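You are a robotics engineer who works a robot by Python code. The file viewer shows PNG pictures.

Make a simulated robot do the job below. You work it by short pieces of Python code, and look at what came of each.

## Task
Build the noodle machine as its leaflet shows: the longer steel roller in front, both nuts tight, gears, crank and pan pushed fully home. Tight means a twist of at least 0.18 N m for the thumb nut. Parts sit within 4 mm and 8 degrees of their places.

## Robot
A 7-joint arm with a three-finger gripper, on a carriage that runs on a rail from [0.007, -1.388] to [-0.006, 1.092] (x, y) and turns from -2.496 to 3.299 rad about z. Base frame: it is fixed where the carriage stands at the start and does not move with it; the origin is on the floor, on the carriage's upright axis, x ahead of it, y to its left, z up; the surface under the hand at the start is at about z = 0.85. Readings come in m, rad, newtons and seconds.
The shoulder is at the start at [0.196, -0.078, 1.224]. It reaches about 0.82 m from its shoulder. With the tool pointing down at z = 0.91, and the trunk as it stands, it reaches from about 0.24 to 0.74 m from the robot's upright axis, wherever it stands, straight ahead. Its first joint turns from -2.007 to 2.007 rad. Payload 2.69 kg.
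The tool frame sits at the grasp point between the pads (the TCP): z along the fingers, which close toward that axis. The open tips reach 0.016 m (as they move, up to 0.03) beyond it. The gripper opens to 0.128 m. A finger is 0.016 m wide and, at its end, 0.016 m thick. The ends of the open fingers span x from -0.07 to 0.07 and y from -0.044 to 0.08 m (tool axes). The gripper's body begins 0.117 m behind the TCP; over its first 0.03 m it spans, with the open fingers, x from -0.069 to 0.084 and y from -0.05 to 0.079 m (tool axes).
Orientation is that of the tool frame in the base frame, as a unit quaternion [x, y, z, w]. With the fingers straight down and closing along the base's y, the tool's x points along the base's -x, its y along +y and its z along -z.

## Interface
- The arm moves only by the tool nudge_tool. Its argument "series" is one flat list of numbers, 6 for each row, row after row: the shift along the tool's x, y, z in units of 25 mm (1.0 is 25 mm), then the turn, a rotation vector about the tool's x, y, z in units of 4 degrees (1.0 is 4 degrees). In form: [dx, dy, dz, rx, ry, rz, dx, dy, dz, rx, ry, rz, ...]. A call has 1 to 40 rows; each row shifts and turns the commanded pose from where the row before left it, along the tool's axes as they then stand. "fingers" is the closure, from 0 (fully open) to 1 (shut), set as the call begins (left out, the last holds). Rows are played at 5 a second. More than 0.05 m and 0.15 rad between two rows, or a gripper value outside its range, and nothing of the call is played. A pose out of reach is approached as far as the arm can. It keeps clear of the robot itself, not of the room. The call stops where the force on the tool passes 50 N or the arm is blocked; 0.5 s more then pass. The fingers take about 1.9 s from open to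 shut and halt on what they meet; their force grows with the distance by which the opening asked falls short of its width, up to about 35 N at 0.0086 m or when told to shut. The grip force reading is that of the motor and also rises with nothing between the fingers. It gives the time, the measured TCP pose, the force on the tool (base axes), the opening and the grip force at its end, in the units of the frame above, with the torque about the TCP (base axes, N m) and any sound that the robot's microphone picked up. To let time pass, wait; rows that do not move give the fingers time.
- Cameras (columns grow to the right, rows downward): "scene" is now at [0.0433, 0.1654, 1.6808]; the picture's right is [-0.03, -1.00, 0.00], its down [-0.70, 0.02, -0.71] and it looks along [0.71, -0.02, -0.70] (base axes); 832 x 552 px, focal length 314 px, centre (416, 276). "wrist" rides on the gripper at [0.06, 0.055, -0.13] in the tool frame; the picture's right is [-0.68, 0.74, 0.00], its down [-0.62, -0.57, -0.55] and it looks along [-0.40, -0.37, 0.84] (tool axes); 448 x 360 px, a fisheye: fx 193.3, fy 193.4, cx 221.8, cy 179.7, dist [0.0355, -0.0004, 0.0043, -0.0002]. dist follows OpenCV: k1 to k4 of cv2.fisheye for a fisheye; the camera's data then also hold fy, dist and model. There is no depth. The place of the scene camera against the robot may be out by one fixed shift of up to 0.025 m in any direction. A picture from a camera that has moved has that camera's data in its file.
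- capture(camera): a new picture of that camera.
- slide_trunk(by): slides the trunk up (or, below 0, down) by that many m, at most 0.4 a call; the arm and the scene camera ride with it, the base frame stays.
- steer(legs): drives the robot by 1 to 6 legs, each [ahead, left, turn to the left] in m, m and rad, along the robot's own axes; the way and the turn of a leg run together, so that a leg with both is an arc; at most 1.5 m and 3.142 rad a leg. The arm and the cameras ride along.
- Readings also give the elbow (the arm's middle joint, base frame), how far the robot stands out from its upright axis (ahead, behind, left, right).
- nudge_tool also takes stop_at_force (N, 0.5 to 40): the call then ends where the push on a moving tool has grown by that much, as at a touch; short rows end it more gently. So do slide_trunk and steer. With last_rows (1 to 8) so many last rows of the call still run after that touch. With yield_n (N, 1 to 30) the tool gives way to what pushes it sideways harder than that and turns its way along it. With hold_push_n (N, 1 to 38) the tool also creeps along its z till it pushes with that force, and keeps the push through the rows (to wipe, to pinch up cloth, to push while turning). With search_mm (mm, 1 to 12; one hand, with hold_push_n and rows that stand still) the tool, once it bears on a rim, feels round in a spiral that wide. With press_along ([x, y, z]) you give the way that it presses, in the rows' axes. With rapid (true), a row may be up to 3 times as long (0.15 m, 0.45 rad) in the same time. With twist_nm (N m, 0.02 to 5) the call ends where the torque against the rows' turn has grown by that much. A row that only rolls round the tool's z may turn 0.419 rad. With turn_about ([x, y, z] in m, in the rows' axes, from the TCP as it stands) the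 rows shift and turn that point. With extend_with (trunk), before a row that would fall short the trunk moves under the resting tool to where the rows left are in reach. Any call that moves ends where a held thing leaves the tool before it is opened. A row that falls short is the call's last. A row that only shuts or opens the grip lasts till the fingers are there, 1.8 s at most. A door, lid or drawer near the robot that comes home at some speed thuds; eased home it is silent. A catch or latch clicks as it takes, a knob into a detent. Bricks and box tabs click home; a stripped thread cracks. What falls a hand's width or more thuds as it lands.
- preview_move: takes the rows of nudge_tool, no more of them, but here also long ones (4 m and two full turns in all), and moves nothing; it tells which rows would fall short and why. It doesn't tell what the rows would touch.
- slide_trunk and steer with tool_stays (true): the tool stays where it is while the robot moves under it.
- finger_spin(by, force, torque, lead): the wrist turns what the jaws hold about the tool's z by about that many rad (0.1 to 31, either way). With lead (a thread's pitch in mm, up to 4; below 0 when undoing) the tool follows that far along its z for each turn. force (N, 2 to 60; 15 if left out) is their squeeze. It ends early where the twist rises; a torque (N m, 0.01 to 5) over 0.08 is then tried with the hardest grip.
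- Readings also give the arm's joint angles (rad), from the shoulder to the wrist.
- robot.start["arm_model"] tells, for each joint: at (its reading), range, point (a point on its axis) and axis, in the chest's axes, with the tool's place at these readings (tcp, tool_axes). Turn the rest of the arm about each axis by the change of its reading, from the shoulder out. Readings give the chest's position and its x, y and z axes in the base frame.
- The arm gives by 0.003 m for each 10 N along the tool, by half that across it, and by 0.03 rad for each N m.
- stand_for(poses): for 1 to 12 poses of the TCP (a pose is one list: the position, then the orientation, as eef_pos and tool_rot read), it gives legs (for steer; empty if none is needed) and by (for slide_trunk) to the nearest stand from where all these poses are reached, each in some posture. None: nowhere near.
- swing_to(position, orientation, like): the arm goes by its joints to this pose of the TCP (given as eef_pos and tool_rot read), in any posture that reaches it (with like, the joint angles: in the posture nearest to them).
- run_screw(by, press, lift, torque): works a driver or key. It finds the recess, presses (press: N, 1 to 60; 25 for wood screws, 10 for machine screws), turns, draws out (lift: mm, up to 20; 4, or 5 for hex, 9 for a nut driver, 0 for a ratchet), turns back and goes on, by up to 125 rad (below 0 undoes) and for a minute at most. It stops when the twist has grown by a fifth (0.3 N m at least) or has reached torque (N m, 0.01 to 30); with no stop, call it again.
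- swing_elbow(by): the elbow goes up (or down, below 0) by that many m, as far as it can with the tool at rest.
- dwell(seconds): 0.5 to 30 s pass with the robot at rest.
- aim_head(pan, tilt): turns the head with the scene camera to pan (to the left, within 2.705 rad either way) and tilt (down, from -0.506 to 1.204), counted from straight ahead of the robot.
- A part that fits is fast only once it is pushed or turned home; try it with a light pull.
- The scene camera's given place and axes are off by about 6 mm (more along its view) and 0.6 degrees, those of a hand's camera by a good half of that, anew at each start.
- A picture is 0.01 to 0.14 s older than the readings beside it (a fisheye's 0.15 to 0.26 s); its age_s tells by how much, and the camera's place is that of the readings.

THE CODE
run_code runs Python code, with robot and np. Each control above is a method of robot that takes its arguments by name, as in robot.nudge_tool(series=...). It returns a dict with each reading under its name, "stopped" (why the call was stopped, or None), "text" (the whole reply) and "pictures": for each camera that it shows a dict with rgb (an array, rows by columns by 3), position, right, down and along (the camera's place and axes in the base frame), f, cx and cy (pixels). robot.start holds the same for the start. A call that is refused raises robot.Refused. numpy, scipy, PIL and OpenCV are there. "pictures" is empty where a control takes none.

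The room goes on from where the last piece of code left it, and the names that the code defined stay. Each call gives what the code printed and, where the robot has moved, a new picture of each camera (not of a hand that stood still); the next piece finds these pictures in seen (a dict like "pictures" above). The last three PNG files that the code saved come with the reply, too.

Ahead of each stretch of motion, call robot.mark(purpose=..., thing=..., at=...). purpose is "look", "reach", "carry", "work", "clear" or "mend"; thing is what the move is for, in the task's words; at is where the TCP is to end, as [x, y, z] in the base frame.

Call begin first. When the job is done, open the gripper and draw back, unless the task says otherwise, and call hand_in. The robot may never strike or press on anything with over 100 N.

Request:
begin()

```text
The code runs in /workdir/runs/start0.
time: 0.0
eef_pos: [0.5099, -0.2, 1.2278]
tool_rot: [0.0, 1.0, 0.0, 0.0]
ft_force: [0.5, 0.1, -1.1]
torque: [0.02, -0.02, -0.01]
gripper_width: 0.1282
finger_force: 0.1
joint angles: [0.518, -0.15, 0.236, 1.513, -0.503, 1.667, -0.873]
elbow: [0.2881, -0.1149, 1.5166]
trunk travel left (down, up): [-0.861, 0.129]
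robot x, y, heading: [-0.0009, -0.0002, 0.002]
stands out: [0.591, 0.218, 1.303, 1.599]
chest position: [0.0006, 0.001, 1.2441]
chest axes: [[1.0, 0.0, 0.0], [0.0, 1.0, 0.0], [0.0, 0.0, 1.0]]
head pan, tilt: [-0.031, 0.782]
at 0 s; pictures: scene, wrist
```

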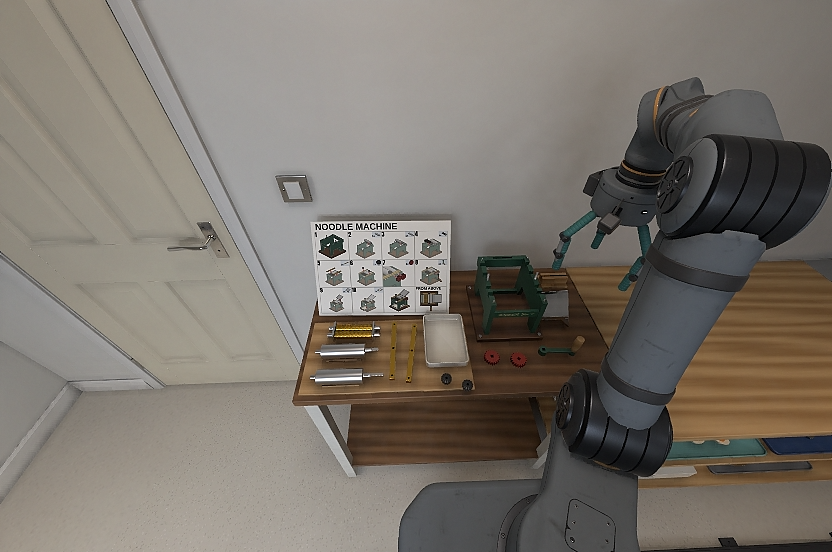

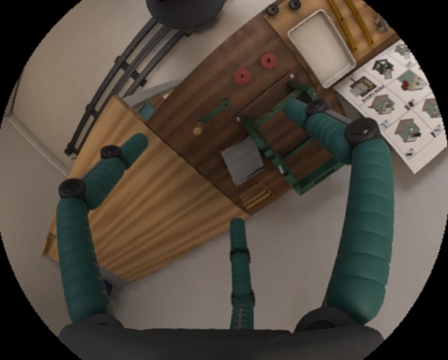

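```python
from PIL import Image
import cv2, json
st=robot.start
print({k:v for k,v in st.items() if k not in('pictures','text')})
for c,p in st['pictures'].items():
    print(c,{k:v for k,v in p.items() if k!='rgb'})
def crop(p,box,s,name):
    im=Image.fromarray(np.asarray(p['rgb'] if isinstance(p,dict) else p).astype(np.uint8)).crop(box)
    im=im.resize((int(im.width*s),int(im.height*s)),Image.LANCZOS); im.save(name)
p=st['pictures']['scene']
crop(p,(300,210,460,325),8,'a.png')
crop(p,(290,300,490,410),7,'b.png')
crop(p,(455,240,615,400),7,'c.png')
```

```text
{'stopped': None, 'time': 0.0, 'eef_pos': [0.5099, -0.2, 1.2278], 'tool_rot': [0.0, 1.0, 0.0, 0.0], 'ft_force': [0.5, 0.1, -1.1], 'torque': [0.02, -0.02, -0.01], 'gripper_width': 0.1282, 'finger_force': 0.1, 'joint angles': [0.518, -0.15, 0.236, 1.513, -0.503, 1.667, -0.873], 'elbow': [0.2881, -0.1149, 1.5166], 'trunk travel left (down, up)': [-0.861, 0.129], 'robot x, y, heading': [-0.0009, -0.0002, 0.002], 'stands out': [0.591, 0.218, 1.303, 1.599], 'chest position': [0.0006, 0.001, 1.2441], 'chest axes': [[1.0, 0.0, 0.0], [0.0, 1.0, 0.0], [0.0, 0.0, 1.0]], 'head pan, tilt': [-0.031, 0.782], 'arm_model': {'at': [0.51836, -0.14957, 0.23544, 1.5139, -0.50353, 1.66749, -0.87214], 'range': [[-1.95477, 1.95477], [-2.35619, 2.35619], [-0.31416, 2.70526], [0.03491, 2.56563], [-2.86234, 2.86234], [-2.86234, 2.86234], [-3.00197, 3.00197]], 'point': [[0.06, 0.0, -0.1], [0.1964, -0.0778, -0.02], [0.1964, -0.0778, 0.0], [0.2907, -0.1142, 0.2711], [0.365, -0.1429, 0.2924], [0.5105, -0.1992, 0.2643], [0.5105, -0.1992, 0.1943]], 'axis': [[0.0, 0.0, -1.0], [0.0, 0.0, -1.0], [0.3604, 0.9328, 0.0], [0.3604, 0.9328, 0.0], [0.918, -0.3547, -0.1776], [0.6633, 0.5568, -0.5], [0.0002, 0.0001, -1.0]], 'slides': [False, False, False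, False, False, False, False], 'tcp': [0.5106, -0.1991, -0.0157], 'tool_axes': [[-1.0, 0.0003, -0.0002], [0.0003, 1.0, 0.0001], [0.0002, 0.0001, -1.0]]}}
scene {'position': array([0.0433, 0.1654, 1.6808]), 'right': array([-0.0321, -0.9995,  0.    ]), 'down': array([-0.7045,  0.0226, -0.7093]), 'along': array([ 0.709 , -0.0228, -0.7049]), 'f': 314.0, 'cx': 416.0, 'cy': 276.0, 'age_s': 0.033}
wrist {'position': array([ 0.4512, -0.1436,  1.3564]), 'right': array([6.776e-01, 7.355e-01, 4.000e-04]), 'down': array([ 0.6149, -0.5667,  0.5484]), 'along': array([ 0.4036, -0.3713, -0.8362]), 'f': 193.3, 'cx': 221.8, 'cy': 179.7, 'fy': 193.4, 'dist': array([ 0.0355, -0.0004,  0.0043, -0.0002]), 'model': 'fisheye', 'age_s': 0.2}
at 0 s; pictures: a.png, b.png, c.png
```

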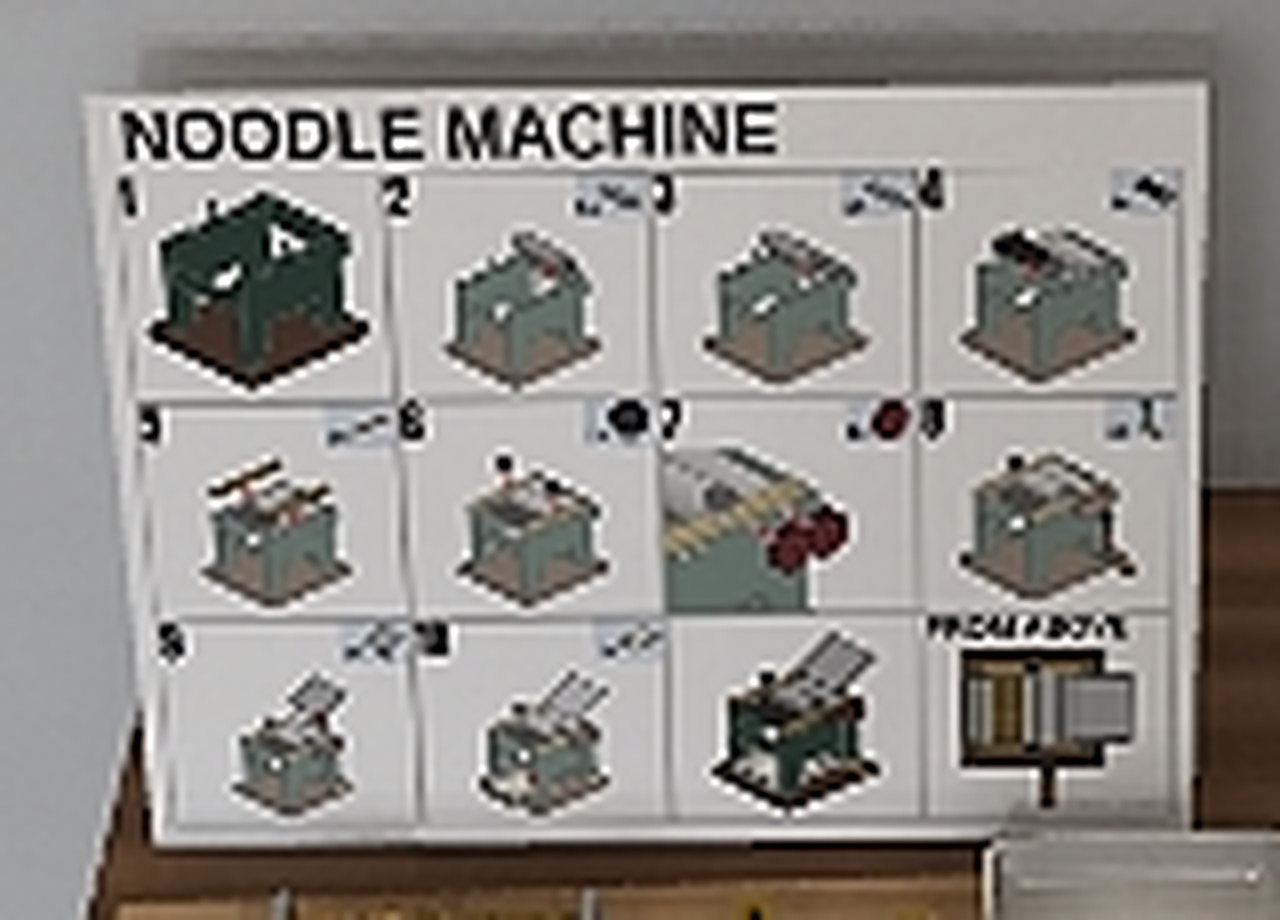

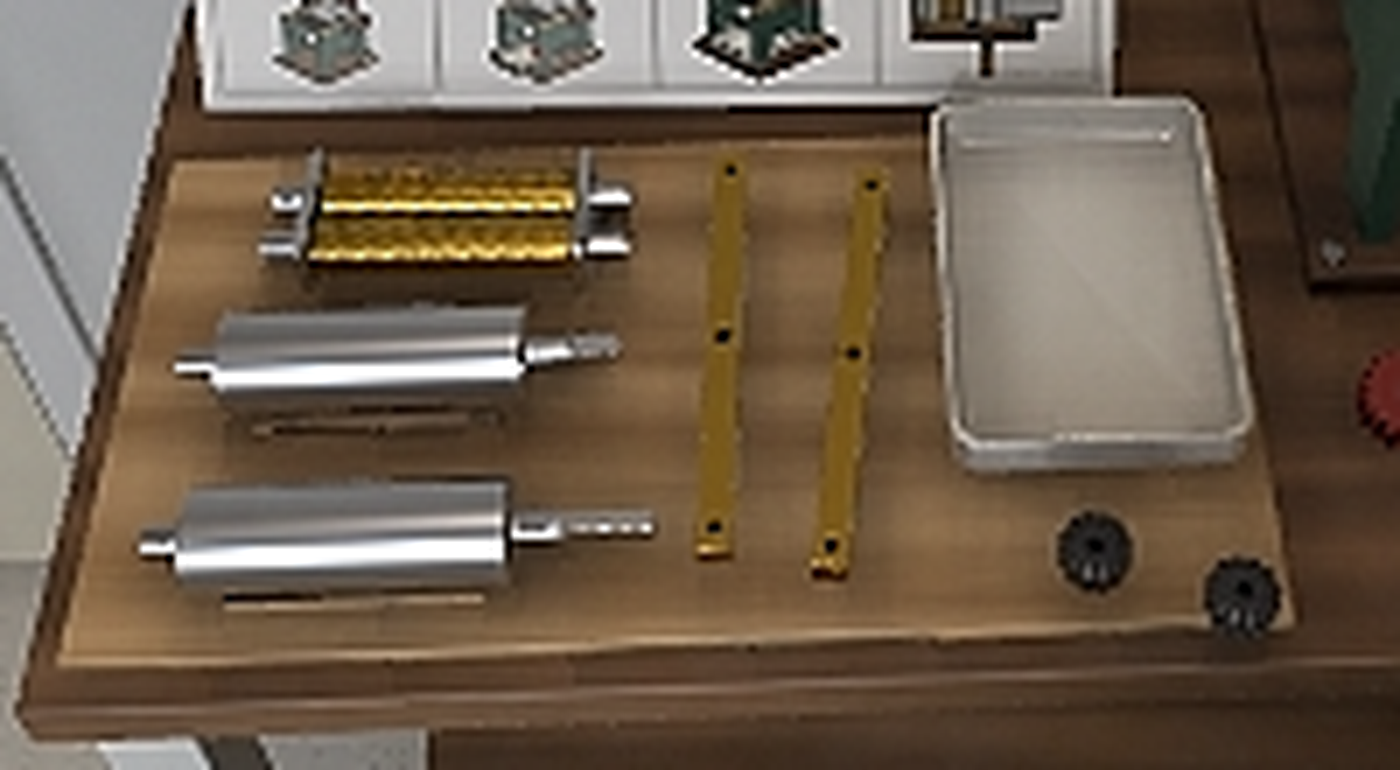

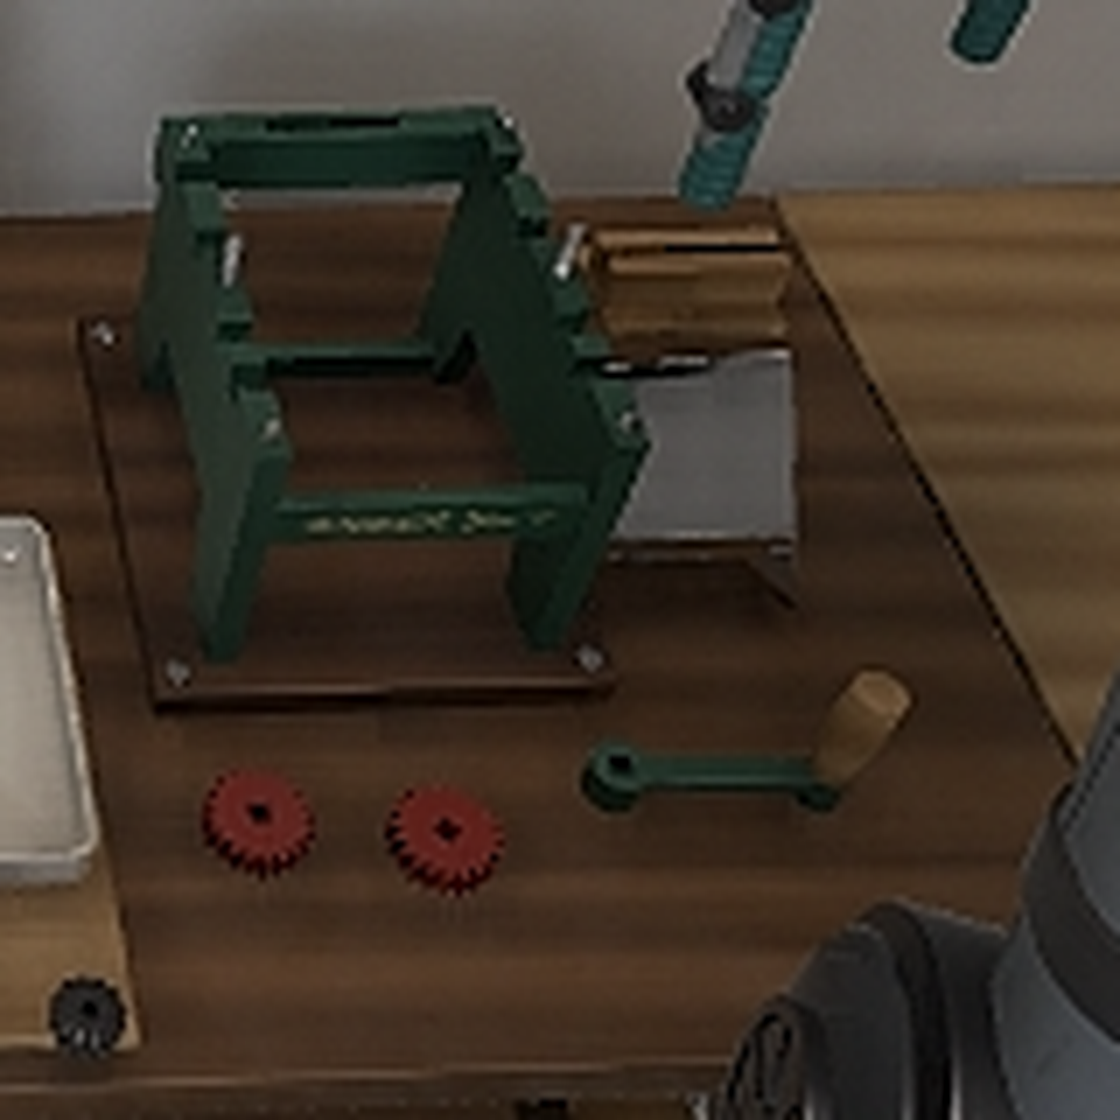

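```python
from scipy.spatial.transform import Rotation as Rot
np.set_printoptions(precision=4,suppress=True,linewidth=160)
def camR(p): return np.stack([p['right'],p['down'],p['along']],1)
def ray(p,u,v):
    if p.get('model')=='fisheye':
        K=np.array([[p['f'],0,p['cx']],[0,p['fy'],p['cy']],[0,0,1.]])
        x=(u-p['cx'])/p['f']; y=(v-p['cy'])/p['fy']; td=np.hypot(x,y); k=p['dist']; t=td
        for _ in range(20): t=td/(1+k[0]*t**2+k[1]*t**4+k[2]*t**6+k[3]*t**8)
        s=np.sin(t)/max(td,1e-9); d=np.array([x*s,y*s,np.cos(t)])
    else:
        d=np.array([(u-p['cx'])/p['f'],(v-p['cy'])/p['f'],1.])
    d=camR(p)@d
    return d/np.linalg.norm(d)
def proj(p,X):
    X=np.asarray(X,float); c=(X-p['position'])@camR(p)
    if p.get('model')=='fisheye':
        r=np.hypot(c[...,0],c[...,1]); t=np.arctan2(r,c[...,2]); k=p['dist']
        td=t*(1+k[0]*t**2+k[1]*t**4+k[2]*t**6+k[3]*t**8); s=td/np.maximum(r,1e-9)
        return np.stack([p['cx']+p['f']*c[...,0]*s,p['cy']+p['fy']*c[...,1]*s],-1)
    return np.stack([p['cx']+p['f']*c[...,0]/c[...,2],p['cy']+p['f']*c[...,1]/c[...,2]],-1)
def hit(p,u,v,z,ax=2):
    d=ray(p,u,v); return p['position']+d*(z-p['position'][ax])/d[ax]
def tri(obs):
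    A=np.zeros((3,3));b=np.zeros(3)
    for p,u,v in obs:
        d=ray(p,u,v);M=np.eye(3)-np.outer(d,d);A+=M;b+=M@p['position']
    X=np.linalg.solve(A,b)
    return X,[np.round(proj(p,X)-[u,v],1) for p,u,v in obs]
S0=st['pictures']['scene'];W0=st['pictures']['wrist']
print(tri([(S0,455+258/7,240+812/7),(W0,268.5,60)]))
print(tri([(S0,455+447/7,240+830/7),(W0,242.5,76)]))
for n,(u,v) in dict(tableFL=(293,401),tableFR=(560,390),tableBR=(566,268),baseFL=(477.5,340),baseFR=(542.5,338),baseBL=(466.5,286),longroll=(339,377),shortroll=(343,351),cutter=(354,331),strap1=(393,348),strap2=(412,350),pan=(446,342),nut1=(446.5,378),nut2=(467.5,384),crank=(543.5,349),leafBL=(319,315),leafBR=(449,314)).items():
    print(n,hit(S0,u,v,0.85))
crop(W0,(0,0,448,360),3,'a.png')
print(st['text'])
```

```text
(array([ 0.5045, -0.0587,  0.904 ]), [array([-1.2, -1.1]), array([-1.9, -0.3])])
(array([ 0.4938, -0.1292,  0.9064]), [array([-2. , -1.5]), array([-2.9, -0.1])])
tableFL [0.4145 0.4833 0.85  ]
tableFR [ 0.4218 -0.2429  0.85  ]
tableBR [ 0.9041 -0.4404  0.85  ]
baseFL [ 0.5901 -0.0439  0.85  ]
baseFR [ 0.5909 -0.2486  0.85  ]
baseBL [ 0.8215 -0.0434  0.85  ]
longroll [0.4798 0.3698 0.85  ]
shortroll [0.5642 0.3697 0.85  ]
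cutter [0.6364 0.3443 0.85  ]
strap1 [0.5698 0.2186 0.85  ]
strap2 [0.561  0.1609 0.85  ]
pan [0.586  0.0549 0.85  ]
nut1 [0.467  0.0654 0.85  ]
nut2 [0.4473 0.0087 0.85  ]
crank [ 0.5516 -0.239   0.85  ]
leafBL [0.7048 0.4679 0.85  ]
leafBR [0.6951 0.034  0.85  ]
time: 0.0
eef_pos: [0.5099, -0.2, 1.2278]
tool_rot: [0.0, 1.0, 0.0, 0.0]
ft_force: [0.5, 0.1, -1.1]
torque: [0.02, -0.02, -0.01]
gripper_width: 0.1282
finger_force: 0.1
joint angles: [0.518, -0.15, 0.236, 1.513, -0.503, 1.667, -0.873]
elbow: [0.2881, -0.1149, 1.5166]
trunk travel left (down, up): [-0.861, 0.129]
robot x, y, heading: [-0.0009, -0.0002, 0.002]
stands out: [0.591, 0.218, 1.303, 1.599]
chest position: [0.0006, 0.001, 1.2441]
chest axes: [[1.0, 0.0, 0.0], [0.0, 1.0, 0.0], [0.0, 0.0, 1.0]]
head pan, tilt: [-0.031, 0.782]
at 0 s; pictures: a.png
```

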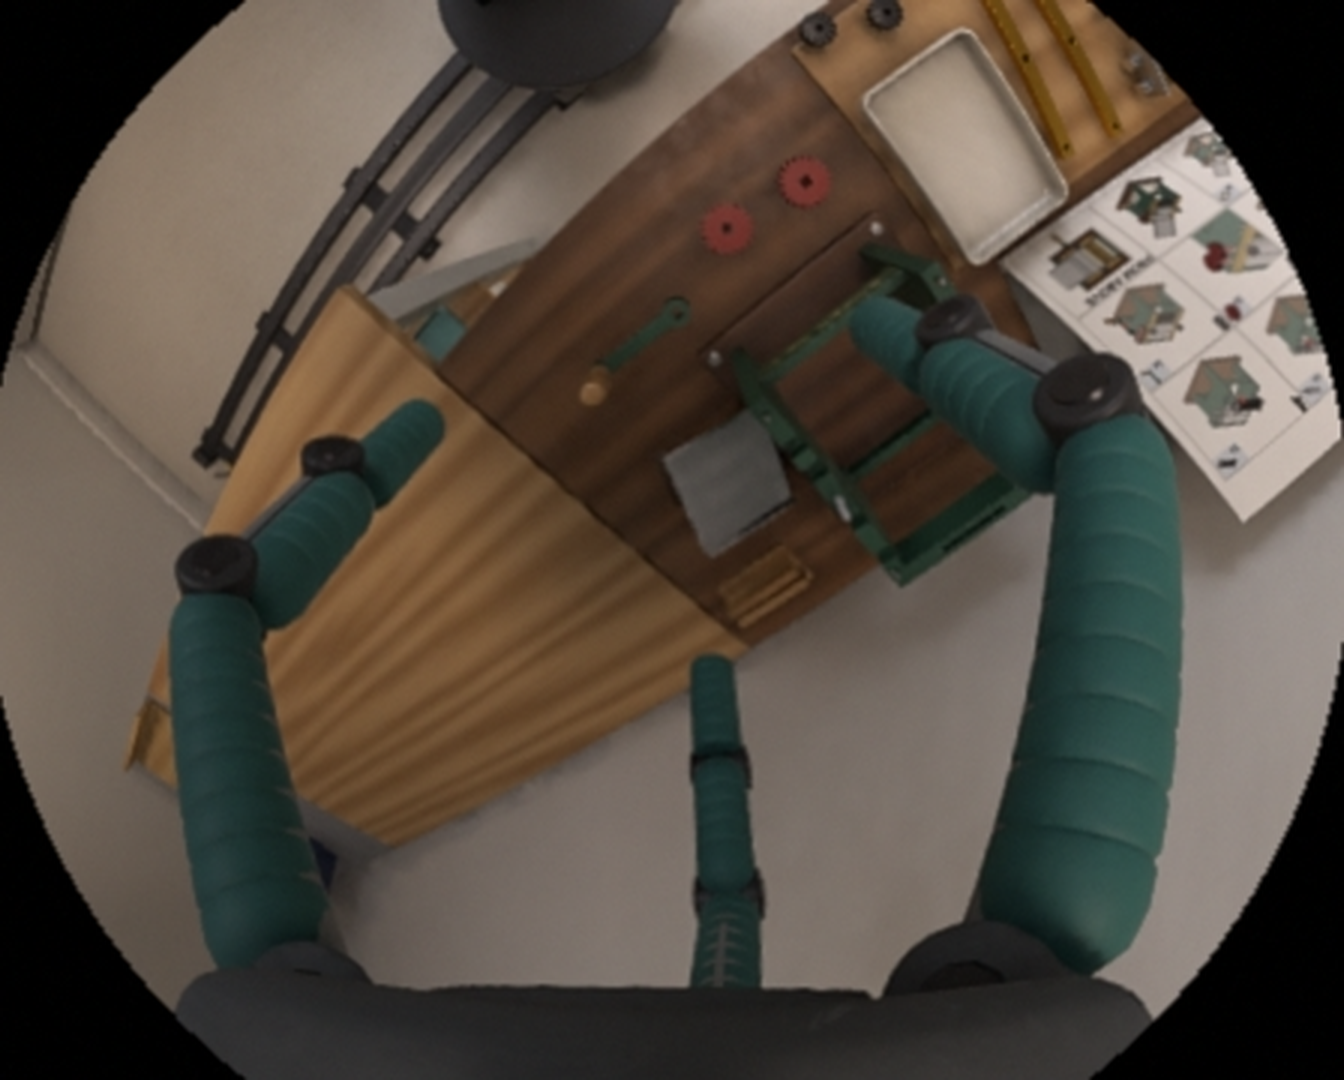

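```python
import pickle
from scipy.spatial.transform import Slerp
from scipy.interpolate import CubicSpline, PchipInterpolator
from scipy.optimize import least_squares
LOG=[]   # pictures with poses
state=dict(last=st,cp=np.array(st['eef_pos']),cR=Rot.from_quat(st['tool_rot']))
def rec(r,tag=''):
    if 'eef_pos' in r: state['last']=r
    L=state['last']
    for c,p in r.get('pictures',{}).items():
        q=dict(p);q['cam']=c;q['tp']=np.array(L['eef_pos']);q['tq']=np.array(L['tool_rot']);q['tag']=tag;q['w']=L['gripper_width'];q['id']=len(LOG)
        LOG.append(q)
    return r
rec(st,'start')
def brief(r):
    print('stop:',r.get('stopped'),'| t',r.get('time'),'pos',r.get('eef_pos'),'q',r.get('tool_rot'),'F',r.get('ft_force'),'T',r.get('torque'),'w',r.get('gripper_width'),'gf',r.get('finger_force'),'J',r.get('joint angles'),'| cmd',state['cp'],'| log',len(LOG))
def Rdown(yaw,lean=0):
    # yaw 0 = start orientation; lean>0 tips the fingers toward +x
    return Rot.from_euler('y',-lean,degrees=True)*Rot.from_euler('z',yaw,degrees=True)*Rot.from_quat([0,1,0,0])
def poses2rows(poses,p0=None,R0=None):
    p=state['cp'] if p0 is None else p0;R=state['cR'] if R0 is None else R0;rows=[]
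    for q,Q in poses:
        rows+=list(R.inv().apply(np.asarray(q)-p)/0.025)+list(np.degrees((R.inv()*Q).as_rotvec())/4);p=np.asarray(q,float);R=Q
    return [float(x) for x in rows]
def path(wps,step=0.03,astep=0.11,blend=0.03,p0=None,R0=None,nmin=2):
    P=[state['cp'] if p0 is None else p0]+[np.asarray(w[0],float) for w in wps];Rs=[state['cR'] if R0 is None else R0]+[w[1] for w in wps]
    c=[max(np.linalg.norm(P[i+1]-P[i])/step,(Rs[i].inv()*Rs[i+1]).magnitude()/astep,1e-3) for i in range(len(P)-1)]
    s=np.r_[0,np.cumsum(c)];P=np.array(P);sl=Slerp(s,Rot.concatenate(Rs))
    lin=lambda t:np.array([np.interp(t,s,P[:,k]) for k in range(3)])
    def pos(t):
        for i in range(1,len(s)-1):
            b=min(blend/step,c[i-1]/2,c[i]/2)
            if abs(t-s[i])<b:
                u=(t-s[i]+b)/(2*b);return (1-u)**2*lin(s[i]-b)+2*u*(1-u)*P[i]+u*u*lin(s[i]+b)
        return lin(t)
    n=max(nmin,int(np.ceil(s[-1]+2)))
    v=np.minimum(1,np.minimum(np.arange(1,n+1),np.arange(n,0,-1))/3.);T=np.cumsum(v)/v.sum()*s[-1]
    return [(pos(t),sl(min(t,s[-1]))) for t in T]
def sync(r=None):
    r=r or state['last'];state['cp']=np.array(r['eef_pos']);state['cR']=Rot.from_quat(r['tool_rot'])
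def play(poses,tag='',hold=0,verbose=True,**kw):
    rows=poses2rows(poses)+[0.]*6*hold
    r=robot.nudge_tool(series=rows,**kw)
    if poses: state['cp']=np.asarray(poses[-1][0],float);state['cR']=poses[-1][1]
    rec(r,tag)
    if r['stopped']: sync(r)
    if verbose: brief(r)
    return r
def snap(cam='wrist',tag=''):
    r=robot.capture(camera=cam);rec(r,tag);return LOG[-1]
def prev(poses,**kw):
    r=robot.preview_move(series=poses2rows(poses),**kw);print(r['text']);return r
AM=st['arm_model']
def fk(q,full=False):
    R=np.eye(3);t=np.zeros(3);pts=[]
    for i in range(7):
        a=np.array(AM['axis'][i]);a=a/np.linalg.norm(a);c=np.array(AM['point'][i]);pts.append(R@c+t)
        Ri=Rot.from_rotvec(a*(q[i]-AM['at'][i])).as_matrix();t=R@(c-Ri@c)+t;R=R@Ri
    o=(R@np.array(AM['tcp'])+t,R@np.array(AM['tool_axes']).T)
    return o+(np.array(pts),) if full else o
wp=[((0.60,-0.27,1.13),Rdown(25)),((0.63,-0.13,1.10),Rdown(55)),((0.61,0.13,1.07),Rdown(80)),((0.55,0.35,1.0),Rdown(90))]
prev([(np.array(a),b) for a,b in wp])
print(robot.capture(camera='wrist')['text'])
```

```text
every row is in reach
taken
at 0 s; pictures: scene, wrist
```

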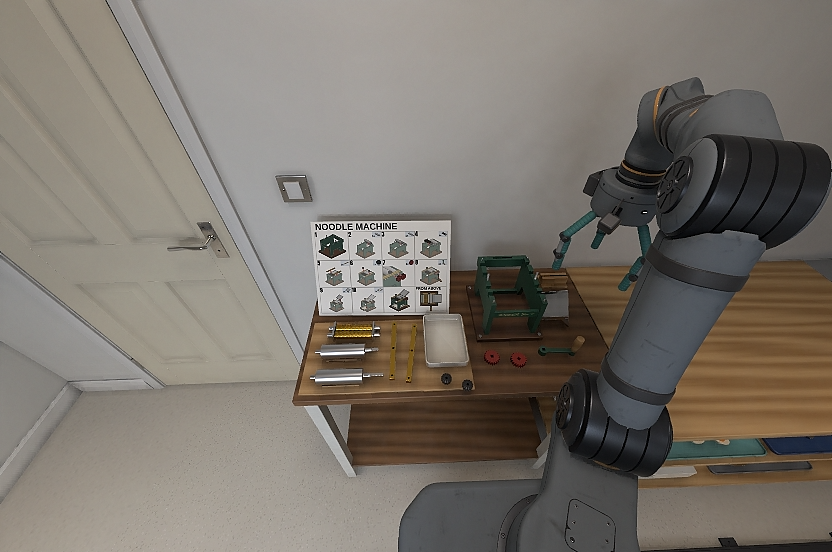

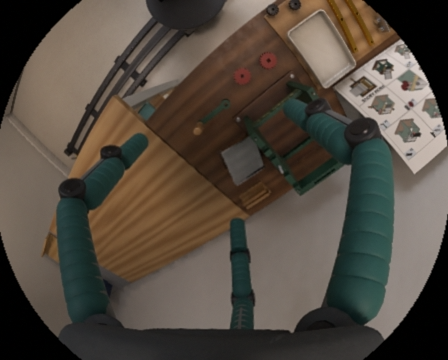

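```python
robot.mark(purpose='look',thing='noodle machine frame',at=[0.63,-0.25,1.11])
r=play(path([((0.63,-0.25,1.11),Rdown(35))]),'way1')
print(r['text']);print([(q['id'],q['cam'],q['age_s']) for q in LOG])
def big(p,name='a.png',s=3,box=None,g=0.75):
    a=np.asarray(p['rgb']).astype(float);a=255*(a/255)**g
    crop(a,box or (0,0,a.shape[1],a.shape[0]),s,name)
def snapn(cam='wrist',tag='',n=4):
    acc=[];
    for i in range(n):
        r=robot.capture(camera=cam);acc.append(np.asarray(r['pictures'][cam]['rgb']).astype(np.float32))
    r['pictures']={cam:dict(r['pictures'][cam],rgb=np.mean(acc,0))};rec(r,tag+'*');return LOG[-1]
w=snapn(tag='way1');big(w);print(w['id'])
```

```text
stop: None | t 2.1 pos [0.6302, -0.2508, 1.1087] q [-0.3, 0.954, -0.001, 0.0] F [-0.6, -0.4, 0.1] T [-0.01, 0.0, 0.03] w 0.1282 gf 0.0 J [0.532, -0.161, 0.815, 1.012, -0.463, 1.564, -1.44] | cmd [ 0.63 -0.25  1.11] | log 2
time: 2.1
eef_pos: [0.6302, -0.2508, 1.1087]
tool_rot: [-0.3, 0.954, -0.001, 0.0]
ft_force: [-0.6, -0.4, 0.1]
torque: [-0.01, 0.0, 0.03]
gripper_width: 0.1282
finger_force: 0.0
joint angles: [0.532, -0.161, 0.815, 1.012, -0.463, 1.564, -1.44]
elbow: [0.4117, -0.1644, 1.4171]
joints allow a turn about the tool's z of: [5.061, -1.571]
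trunk travel left (down, up): [-0.861, 0.129]
robot x, y, heading: [-0.0009, -0.0002, 0.002]
stands out: [0.719, 0.219, 1.303, 1.599]
chest position: [0.0005, 0.001, 1.2441]
chest axes: [[1.0, 0.0, 0.0001], [0.0, 1.0, 0.0], [-0.0001, 0.0, 1.0]]
head pan, tilt: [-0.031, 0.782]
[(0, 'scene', 0.033), (1, 'wrist', 0.2)]
2
at 2 s; pictures: scene, wrist, a.png
```

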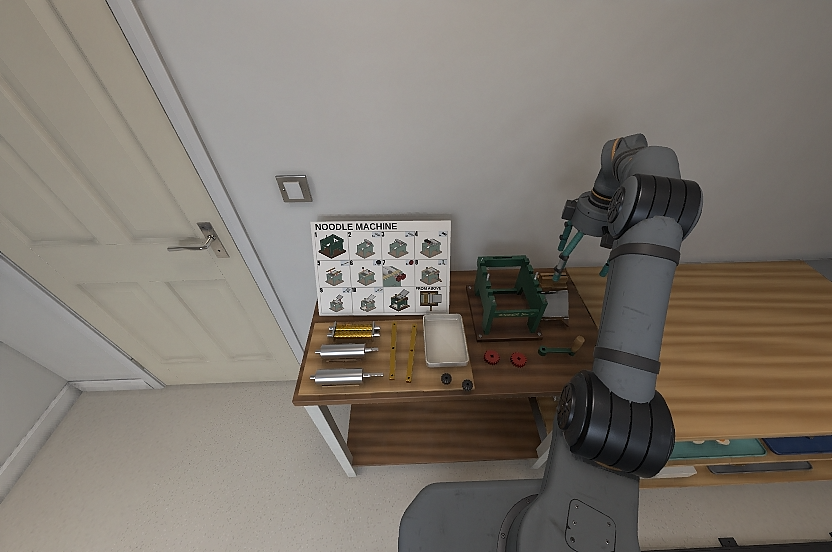

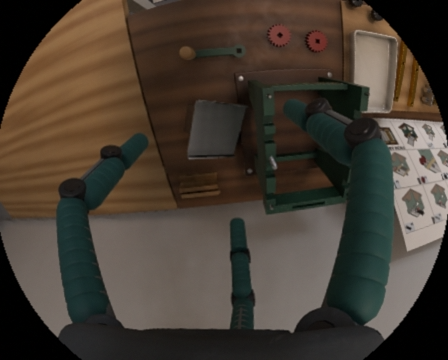

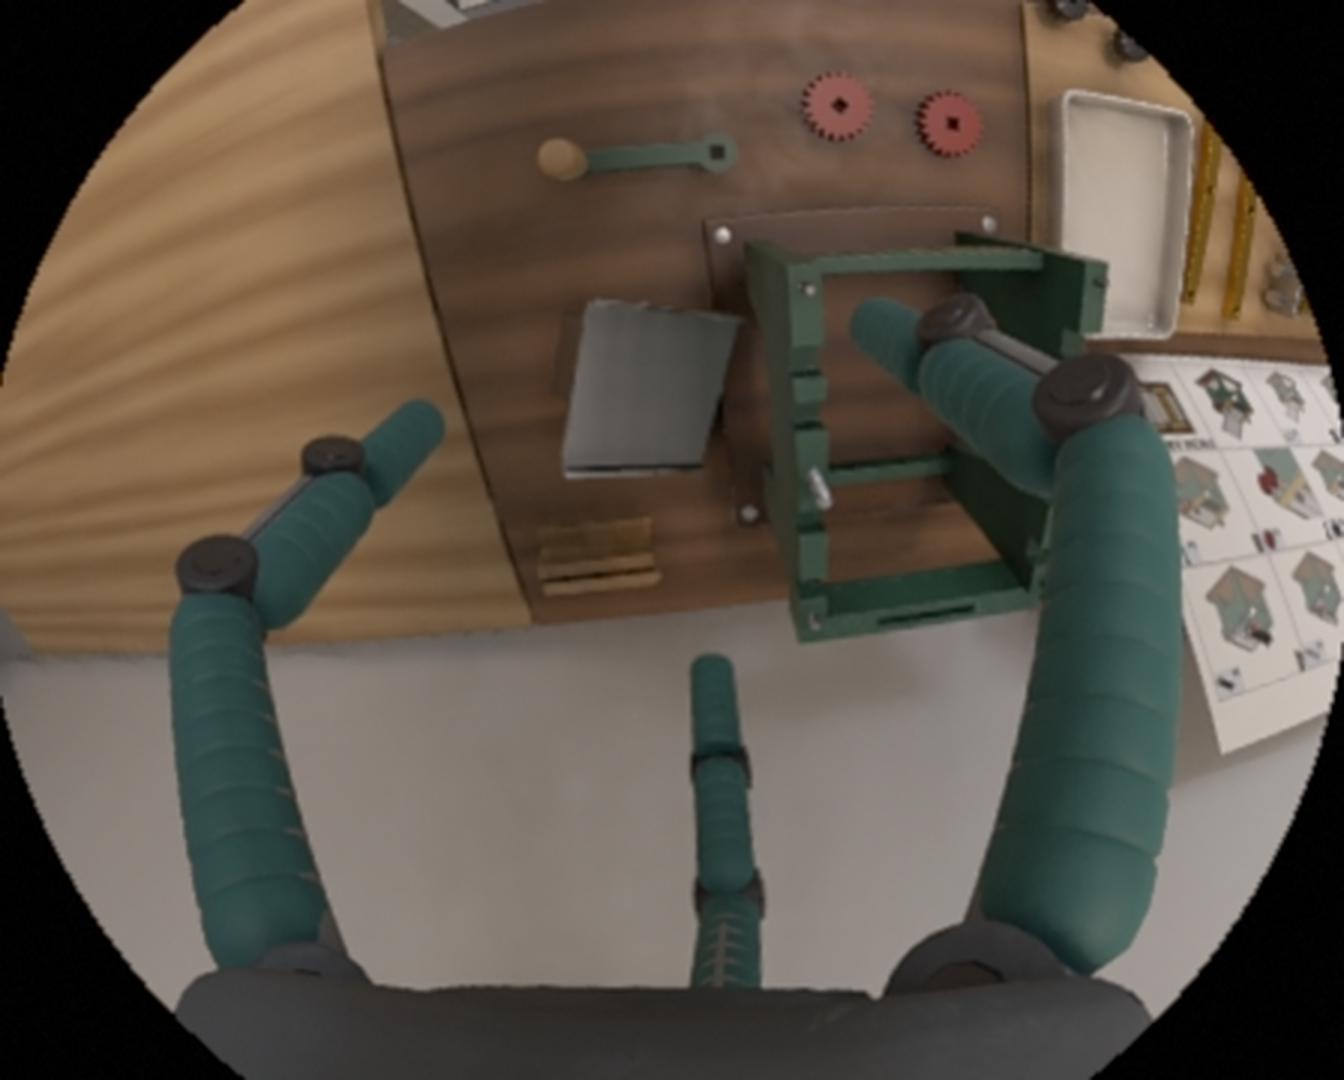

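```python
from PIL import ImageDraw
def zoom(p,box,s,name=None,g=0.7,pts=None,grid=10,lines=None):
    a=np.asarray(p['rgb']).astype(np.float32)[box[1]:box[3],box[0]:box[2]];a=a/max(np.percentile(a,99.8),1);a=255*np.clip(a,0,1)**g
    a=cv2.resize(a,None,fx=s,fy=s,interpolation=cv2.INTER_CUBIC);im=Image.fromarray(np.clip(a,0,255).astype(np.uint8));d=ImageDraw.Draw(im)
    f=lambda u,v:((u-box[0]+0.5)*s,(v-box[1]+0.5)*s)
    if grid:
        for u in range(-(-box[0]//grid)*grid,box[2],grid):
            x=f(u,0)[0];d.line([x,0,x,8],fill='yellow');d.text((x+2,8),str(u),fill='yellow')
        for v in range(-(-box[1]//grid)*grid,box[3],grid):
            y=f(0,v)[1];d.line([0,y,8,y],fill='yellow');d.text((10,y-5),str(v),fill='yellow')
    for u,v in (pts if pts is not None else []):
        x,y=f(u,v);d.line([x-5,y,x+5,y],fill='cyan');d.line([x,y-5,x,y+5],fill='cyan')
    for L in (lines or []):
        d.line([f(u,v) for u,v in L],fill='magenta')
    if name: im.save(name)
    return im
def uz(box,s,x,y): return box[0]+x/s-0.5,box[1]+y/s-0.5
zoom(LOG[2],(165,85,295,225),8,'a.png')
zoom(LOG[1],(205,110,315,220),9,'b.png')
s=snapn('scene','way1');zoom(s,(520,255,590,335),14,'c.png')
for q in LOG:
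    if q['cam']=='wrist':
        R=Rot.from_quat(q['tq']);print(R.inv().apply(q['position']-q['tp']),(R.inv()*Rot.from_matrix(camR(q))).as_rotvec())
```

```text
[ 0.0587  0.0564 -0.1286] [-0.2932 -0.6676  2.236 ]
[ 0.0582  0.0551 -0.1297] [-0.2927 -0.6673  2.2356]
at 2 s; pictures: a.png, b.png, c.png
```

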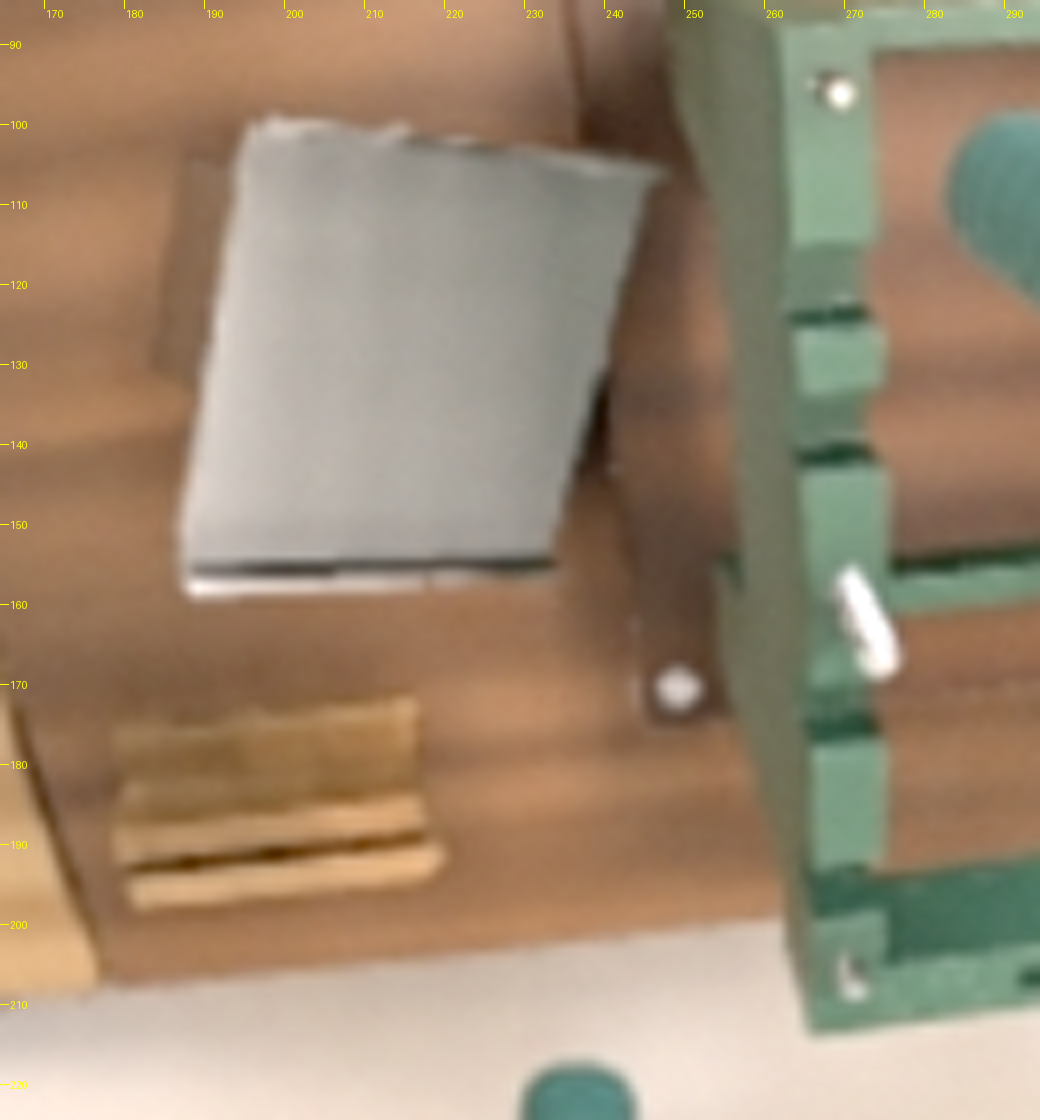

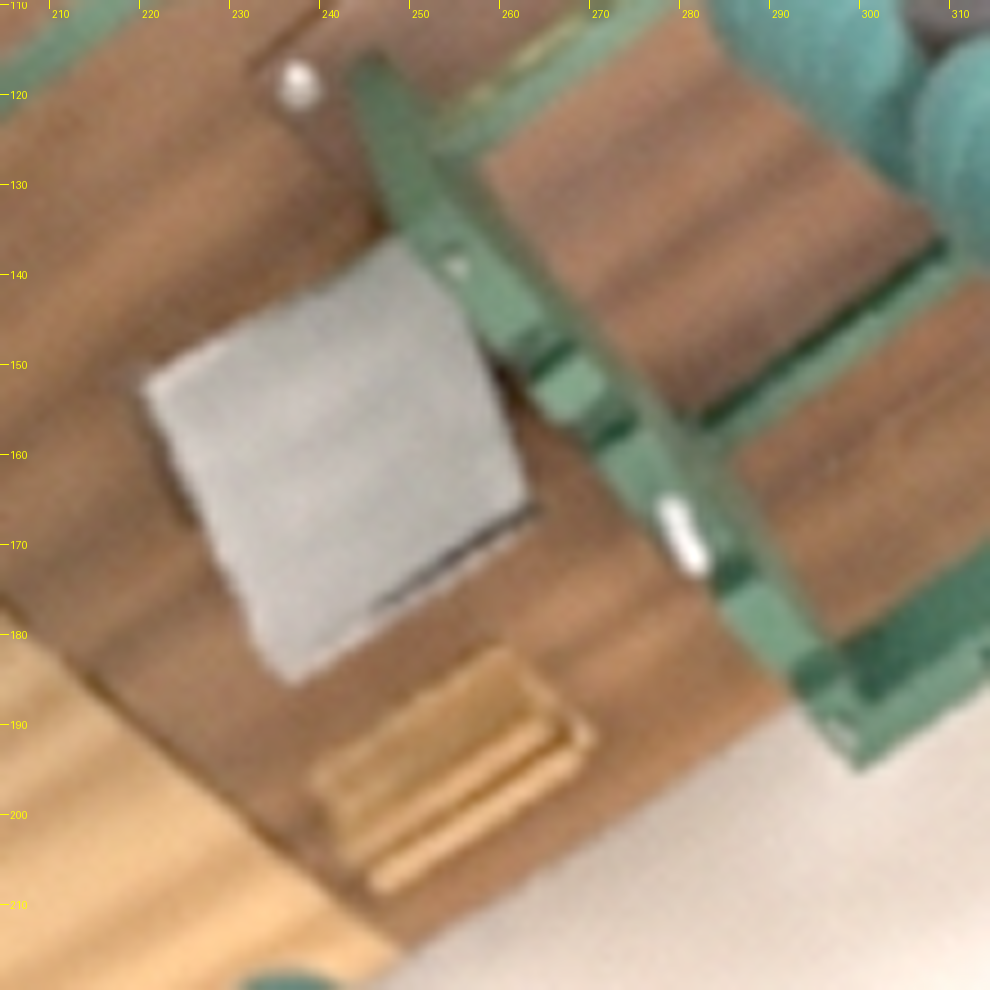

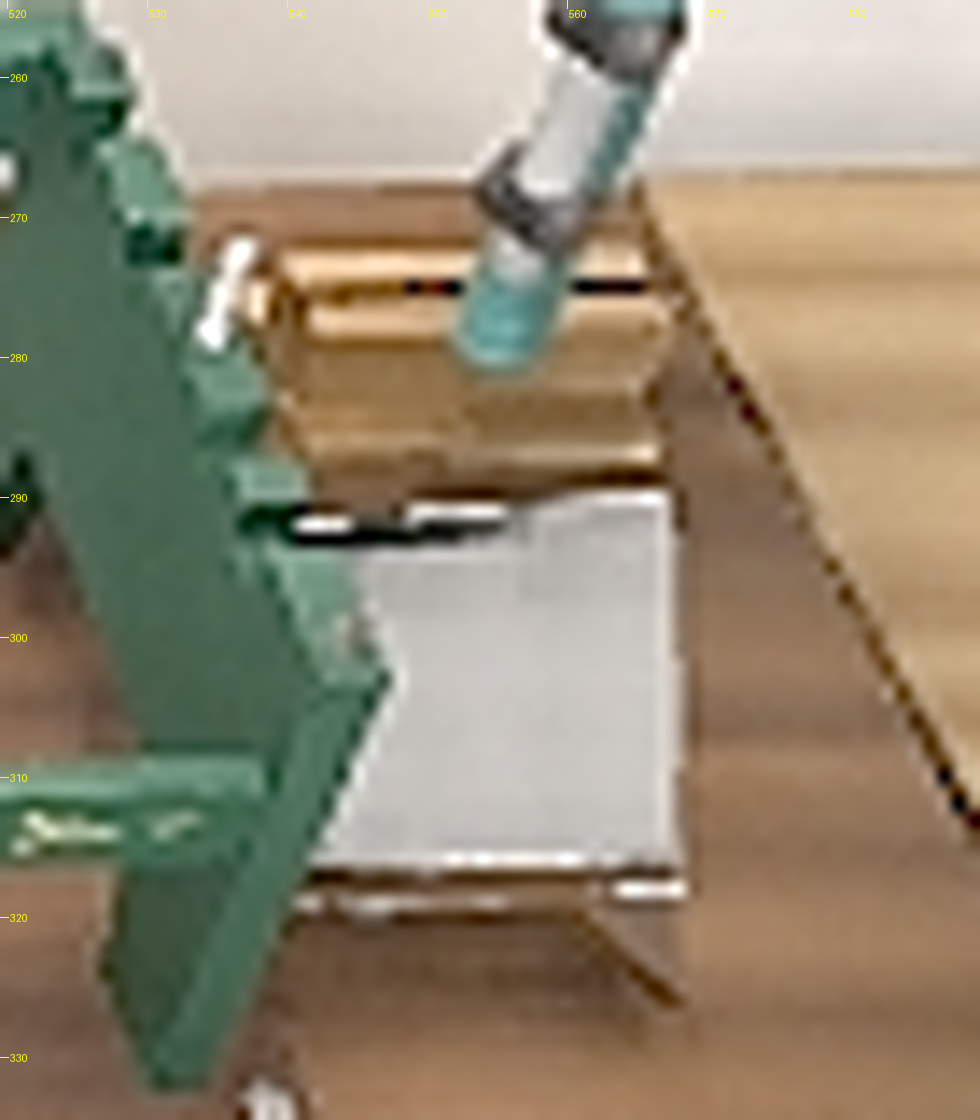

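```python
A,B=LOG[1],LOG[2]
for n,a,b in [('screwFR',(237.6,119),(240.5,78)),('pinFR',(255.3,139),(269.3,96.2)),('studRtop',(281.8,172),(274.5,166.5)),('studRbot',(279,165.7),(270.8,157)),('cornerBR',(300,195.3),(265.5,214)),('gear1',(268,60),(317,41)),('gear2',(242,75.7),(279.5,34.7)),('chuteFR',(220.5,152.5),(195.5,100)),('chuteBR',(236.7,185.5),(188,159.3)),('chuteBL',(264.7,167.5),(234,157)),('standBR',(246.5,209),(181,198)),('standBL',(270.5,192),(219.5,194)),('tableBR',(249.5,215.5),(177,208))]:
    X,e=tri([(A,*a),(B,*b)]);print(n,X,e,proj(S0,X))
```

```text
screwFR [ 0.5789 -0.2066  0.8565] [array([-0.6, -0.1]), array([0.6, 0.5])] [530.8644 340.4345]
pinFR [ 0.5925 -0.1876  1.009 ] [array([-0.6, -0.2]), array([0.7, 0.8])] [536.8382 305.4252]
studRtop [ 0.6797 -0.1873  1.025 ] [array([-0.4, -0.3]), array([0.3, 0.7])] [529.1631 279.0278]
studRbot [ 0.6787 -0.1866  1.0003] [array([-0.5, -0.4]), array([0.4, 0.9])] [526.9301 285.0693]
cornerBR [ 0.7985 -0.193   0.9876] [array([-0.1, -0.2]), array([0. , 0.3])] [517.5943 261.2656]
gear1 [ 0.5115 -0.0482  0.8538] [array([-0.8, -0.2]), array([0.7, 0.8])] [483.7387 361.9918]
gear2 [ 0.5007 -0.1241  0.8544] [array([-0.8, -0.1]), array([0.8, 0.7])] [510.4145 364.476 ]
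chuteFR [ 0.6011 -0.2884  0.9138] [array([-0.7,  0. ]), array([1. , 0.5])] [560.5452 322.7064]
chuteBR [ 0.7152 -0.3289  0.8991] [array([-0.2, -0.1]), array([0.2, 0.3])] [558.8359 297.1487]
chuteBL [ 0.7366 -0.2379  0.8729] [array([-0.4, -0.2]), array([0.3, 0.5])] [527.7182 298.1464]
standBR [ 0.8353 -0.3816  0.8634] [array([0.1, 0.1]), array([-0. , -0.1])] [558.3242 278.5791]
standBL [ 0.8585 -0.2875  0.8307] [array([0.2, 0.3]), array([-0.1, -0.5])] [528.7804 280.8674]
tableBR [ 0.9632 -0.4507  0.7495] [array([0., 0.]), array([-0. , -0.1])] [555.1718 275.6622]
at 2 s; pictures: none, as the robot has not moved
```

```python
robot.mark(purpose='reach',thing='shorter steel roller',at=[0.54,0.36,0.99])
r=play(path([((0.67,-0.11,1.085),Rdown(52))]),'way2')
w=snapn(tag='way2');big(w,'a.png');print(w['id']);snapn('scene','way2')
r=play(path([((0.65,0.17,1.06),Rdown(72))]),'way3')
w=snapn(tag='way3');big(w,'b.png');print(w['id']);snapn('scene','way3')
```

```text
stop: None | t 4.0 pos [0.669, -0.1086, 1.0836] q [-0.438, 0.899, 0.001, -0.001] F [-0.4, -0.3, 0.1] T [-0.01, 0.0, -0.03] w 0.1282 gf 0.1 J [0.386, -0.276, 0.838, 1.077, -0.421, 1.459, -1.438] | cmd [ 0.67  -0.11   1.085] | log 4
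4
stop: None | t 6.8 pos [0.6508, 0.1711, 1.0606] q [-0.587, 0.809, 0.002, -0.002] F [0.5, 0.4, -0.5] T [-0.02, 0.0, -0.01] w 0.1282 gf 0.0 J [0.058, -0.447, 0.878, 1.098, -0.389, 1.382, -1.258] | cmd [0.65 0.17 1.06] | log 6
6
at 7 s; pictures: scene, wrist, a.png, b.png
```

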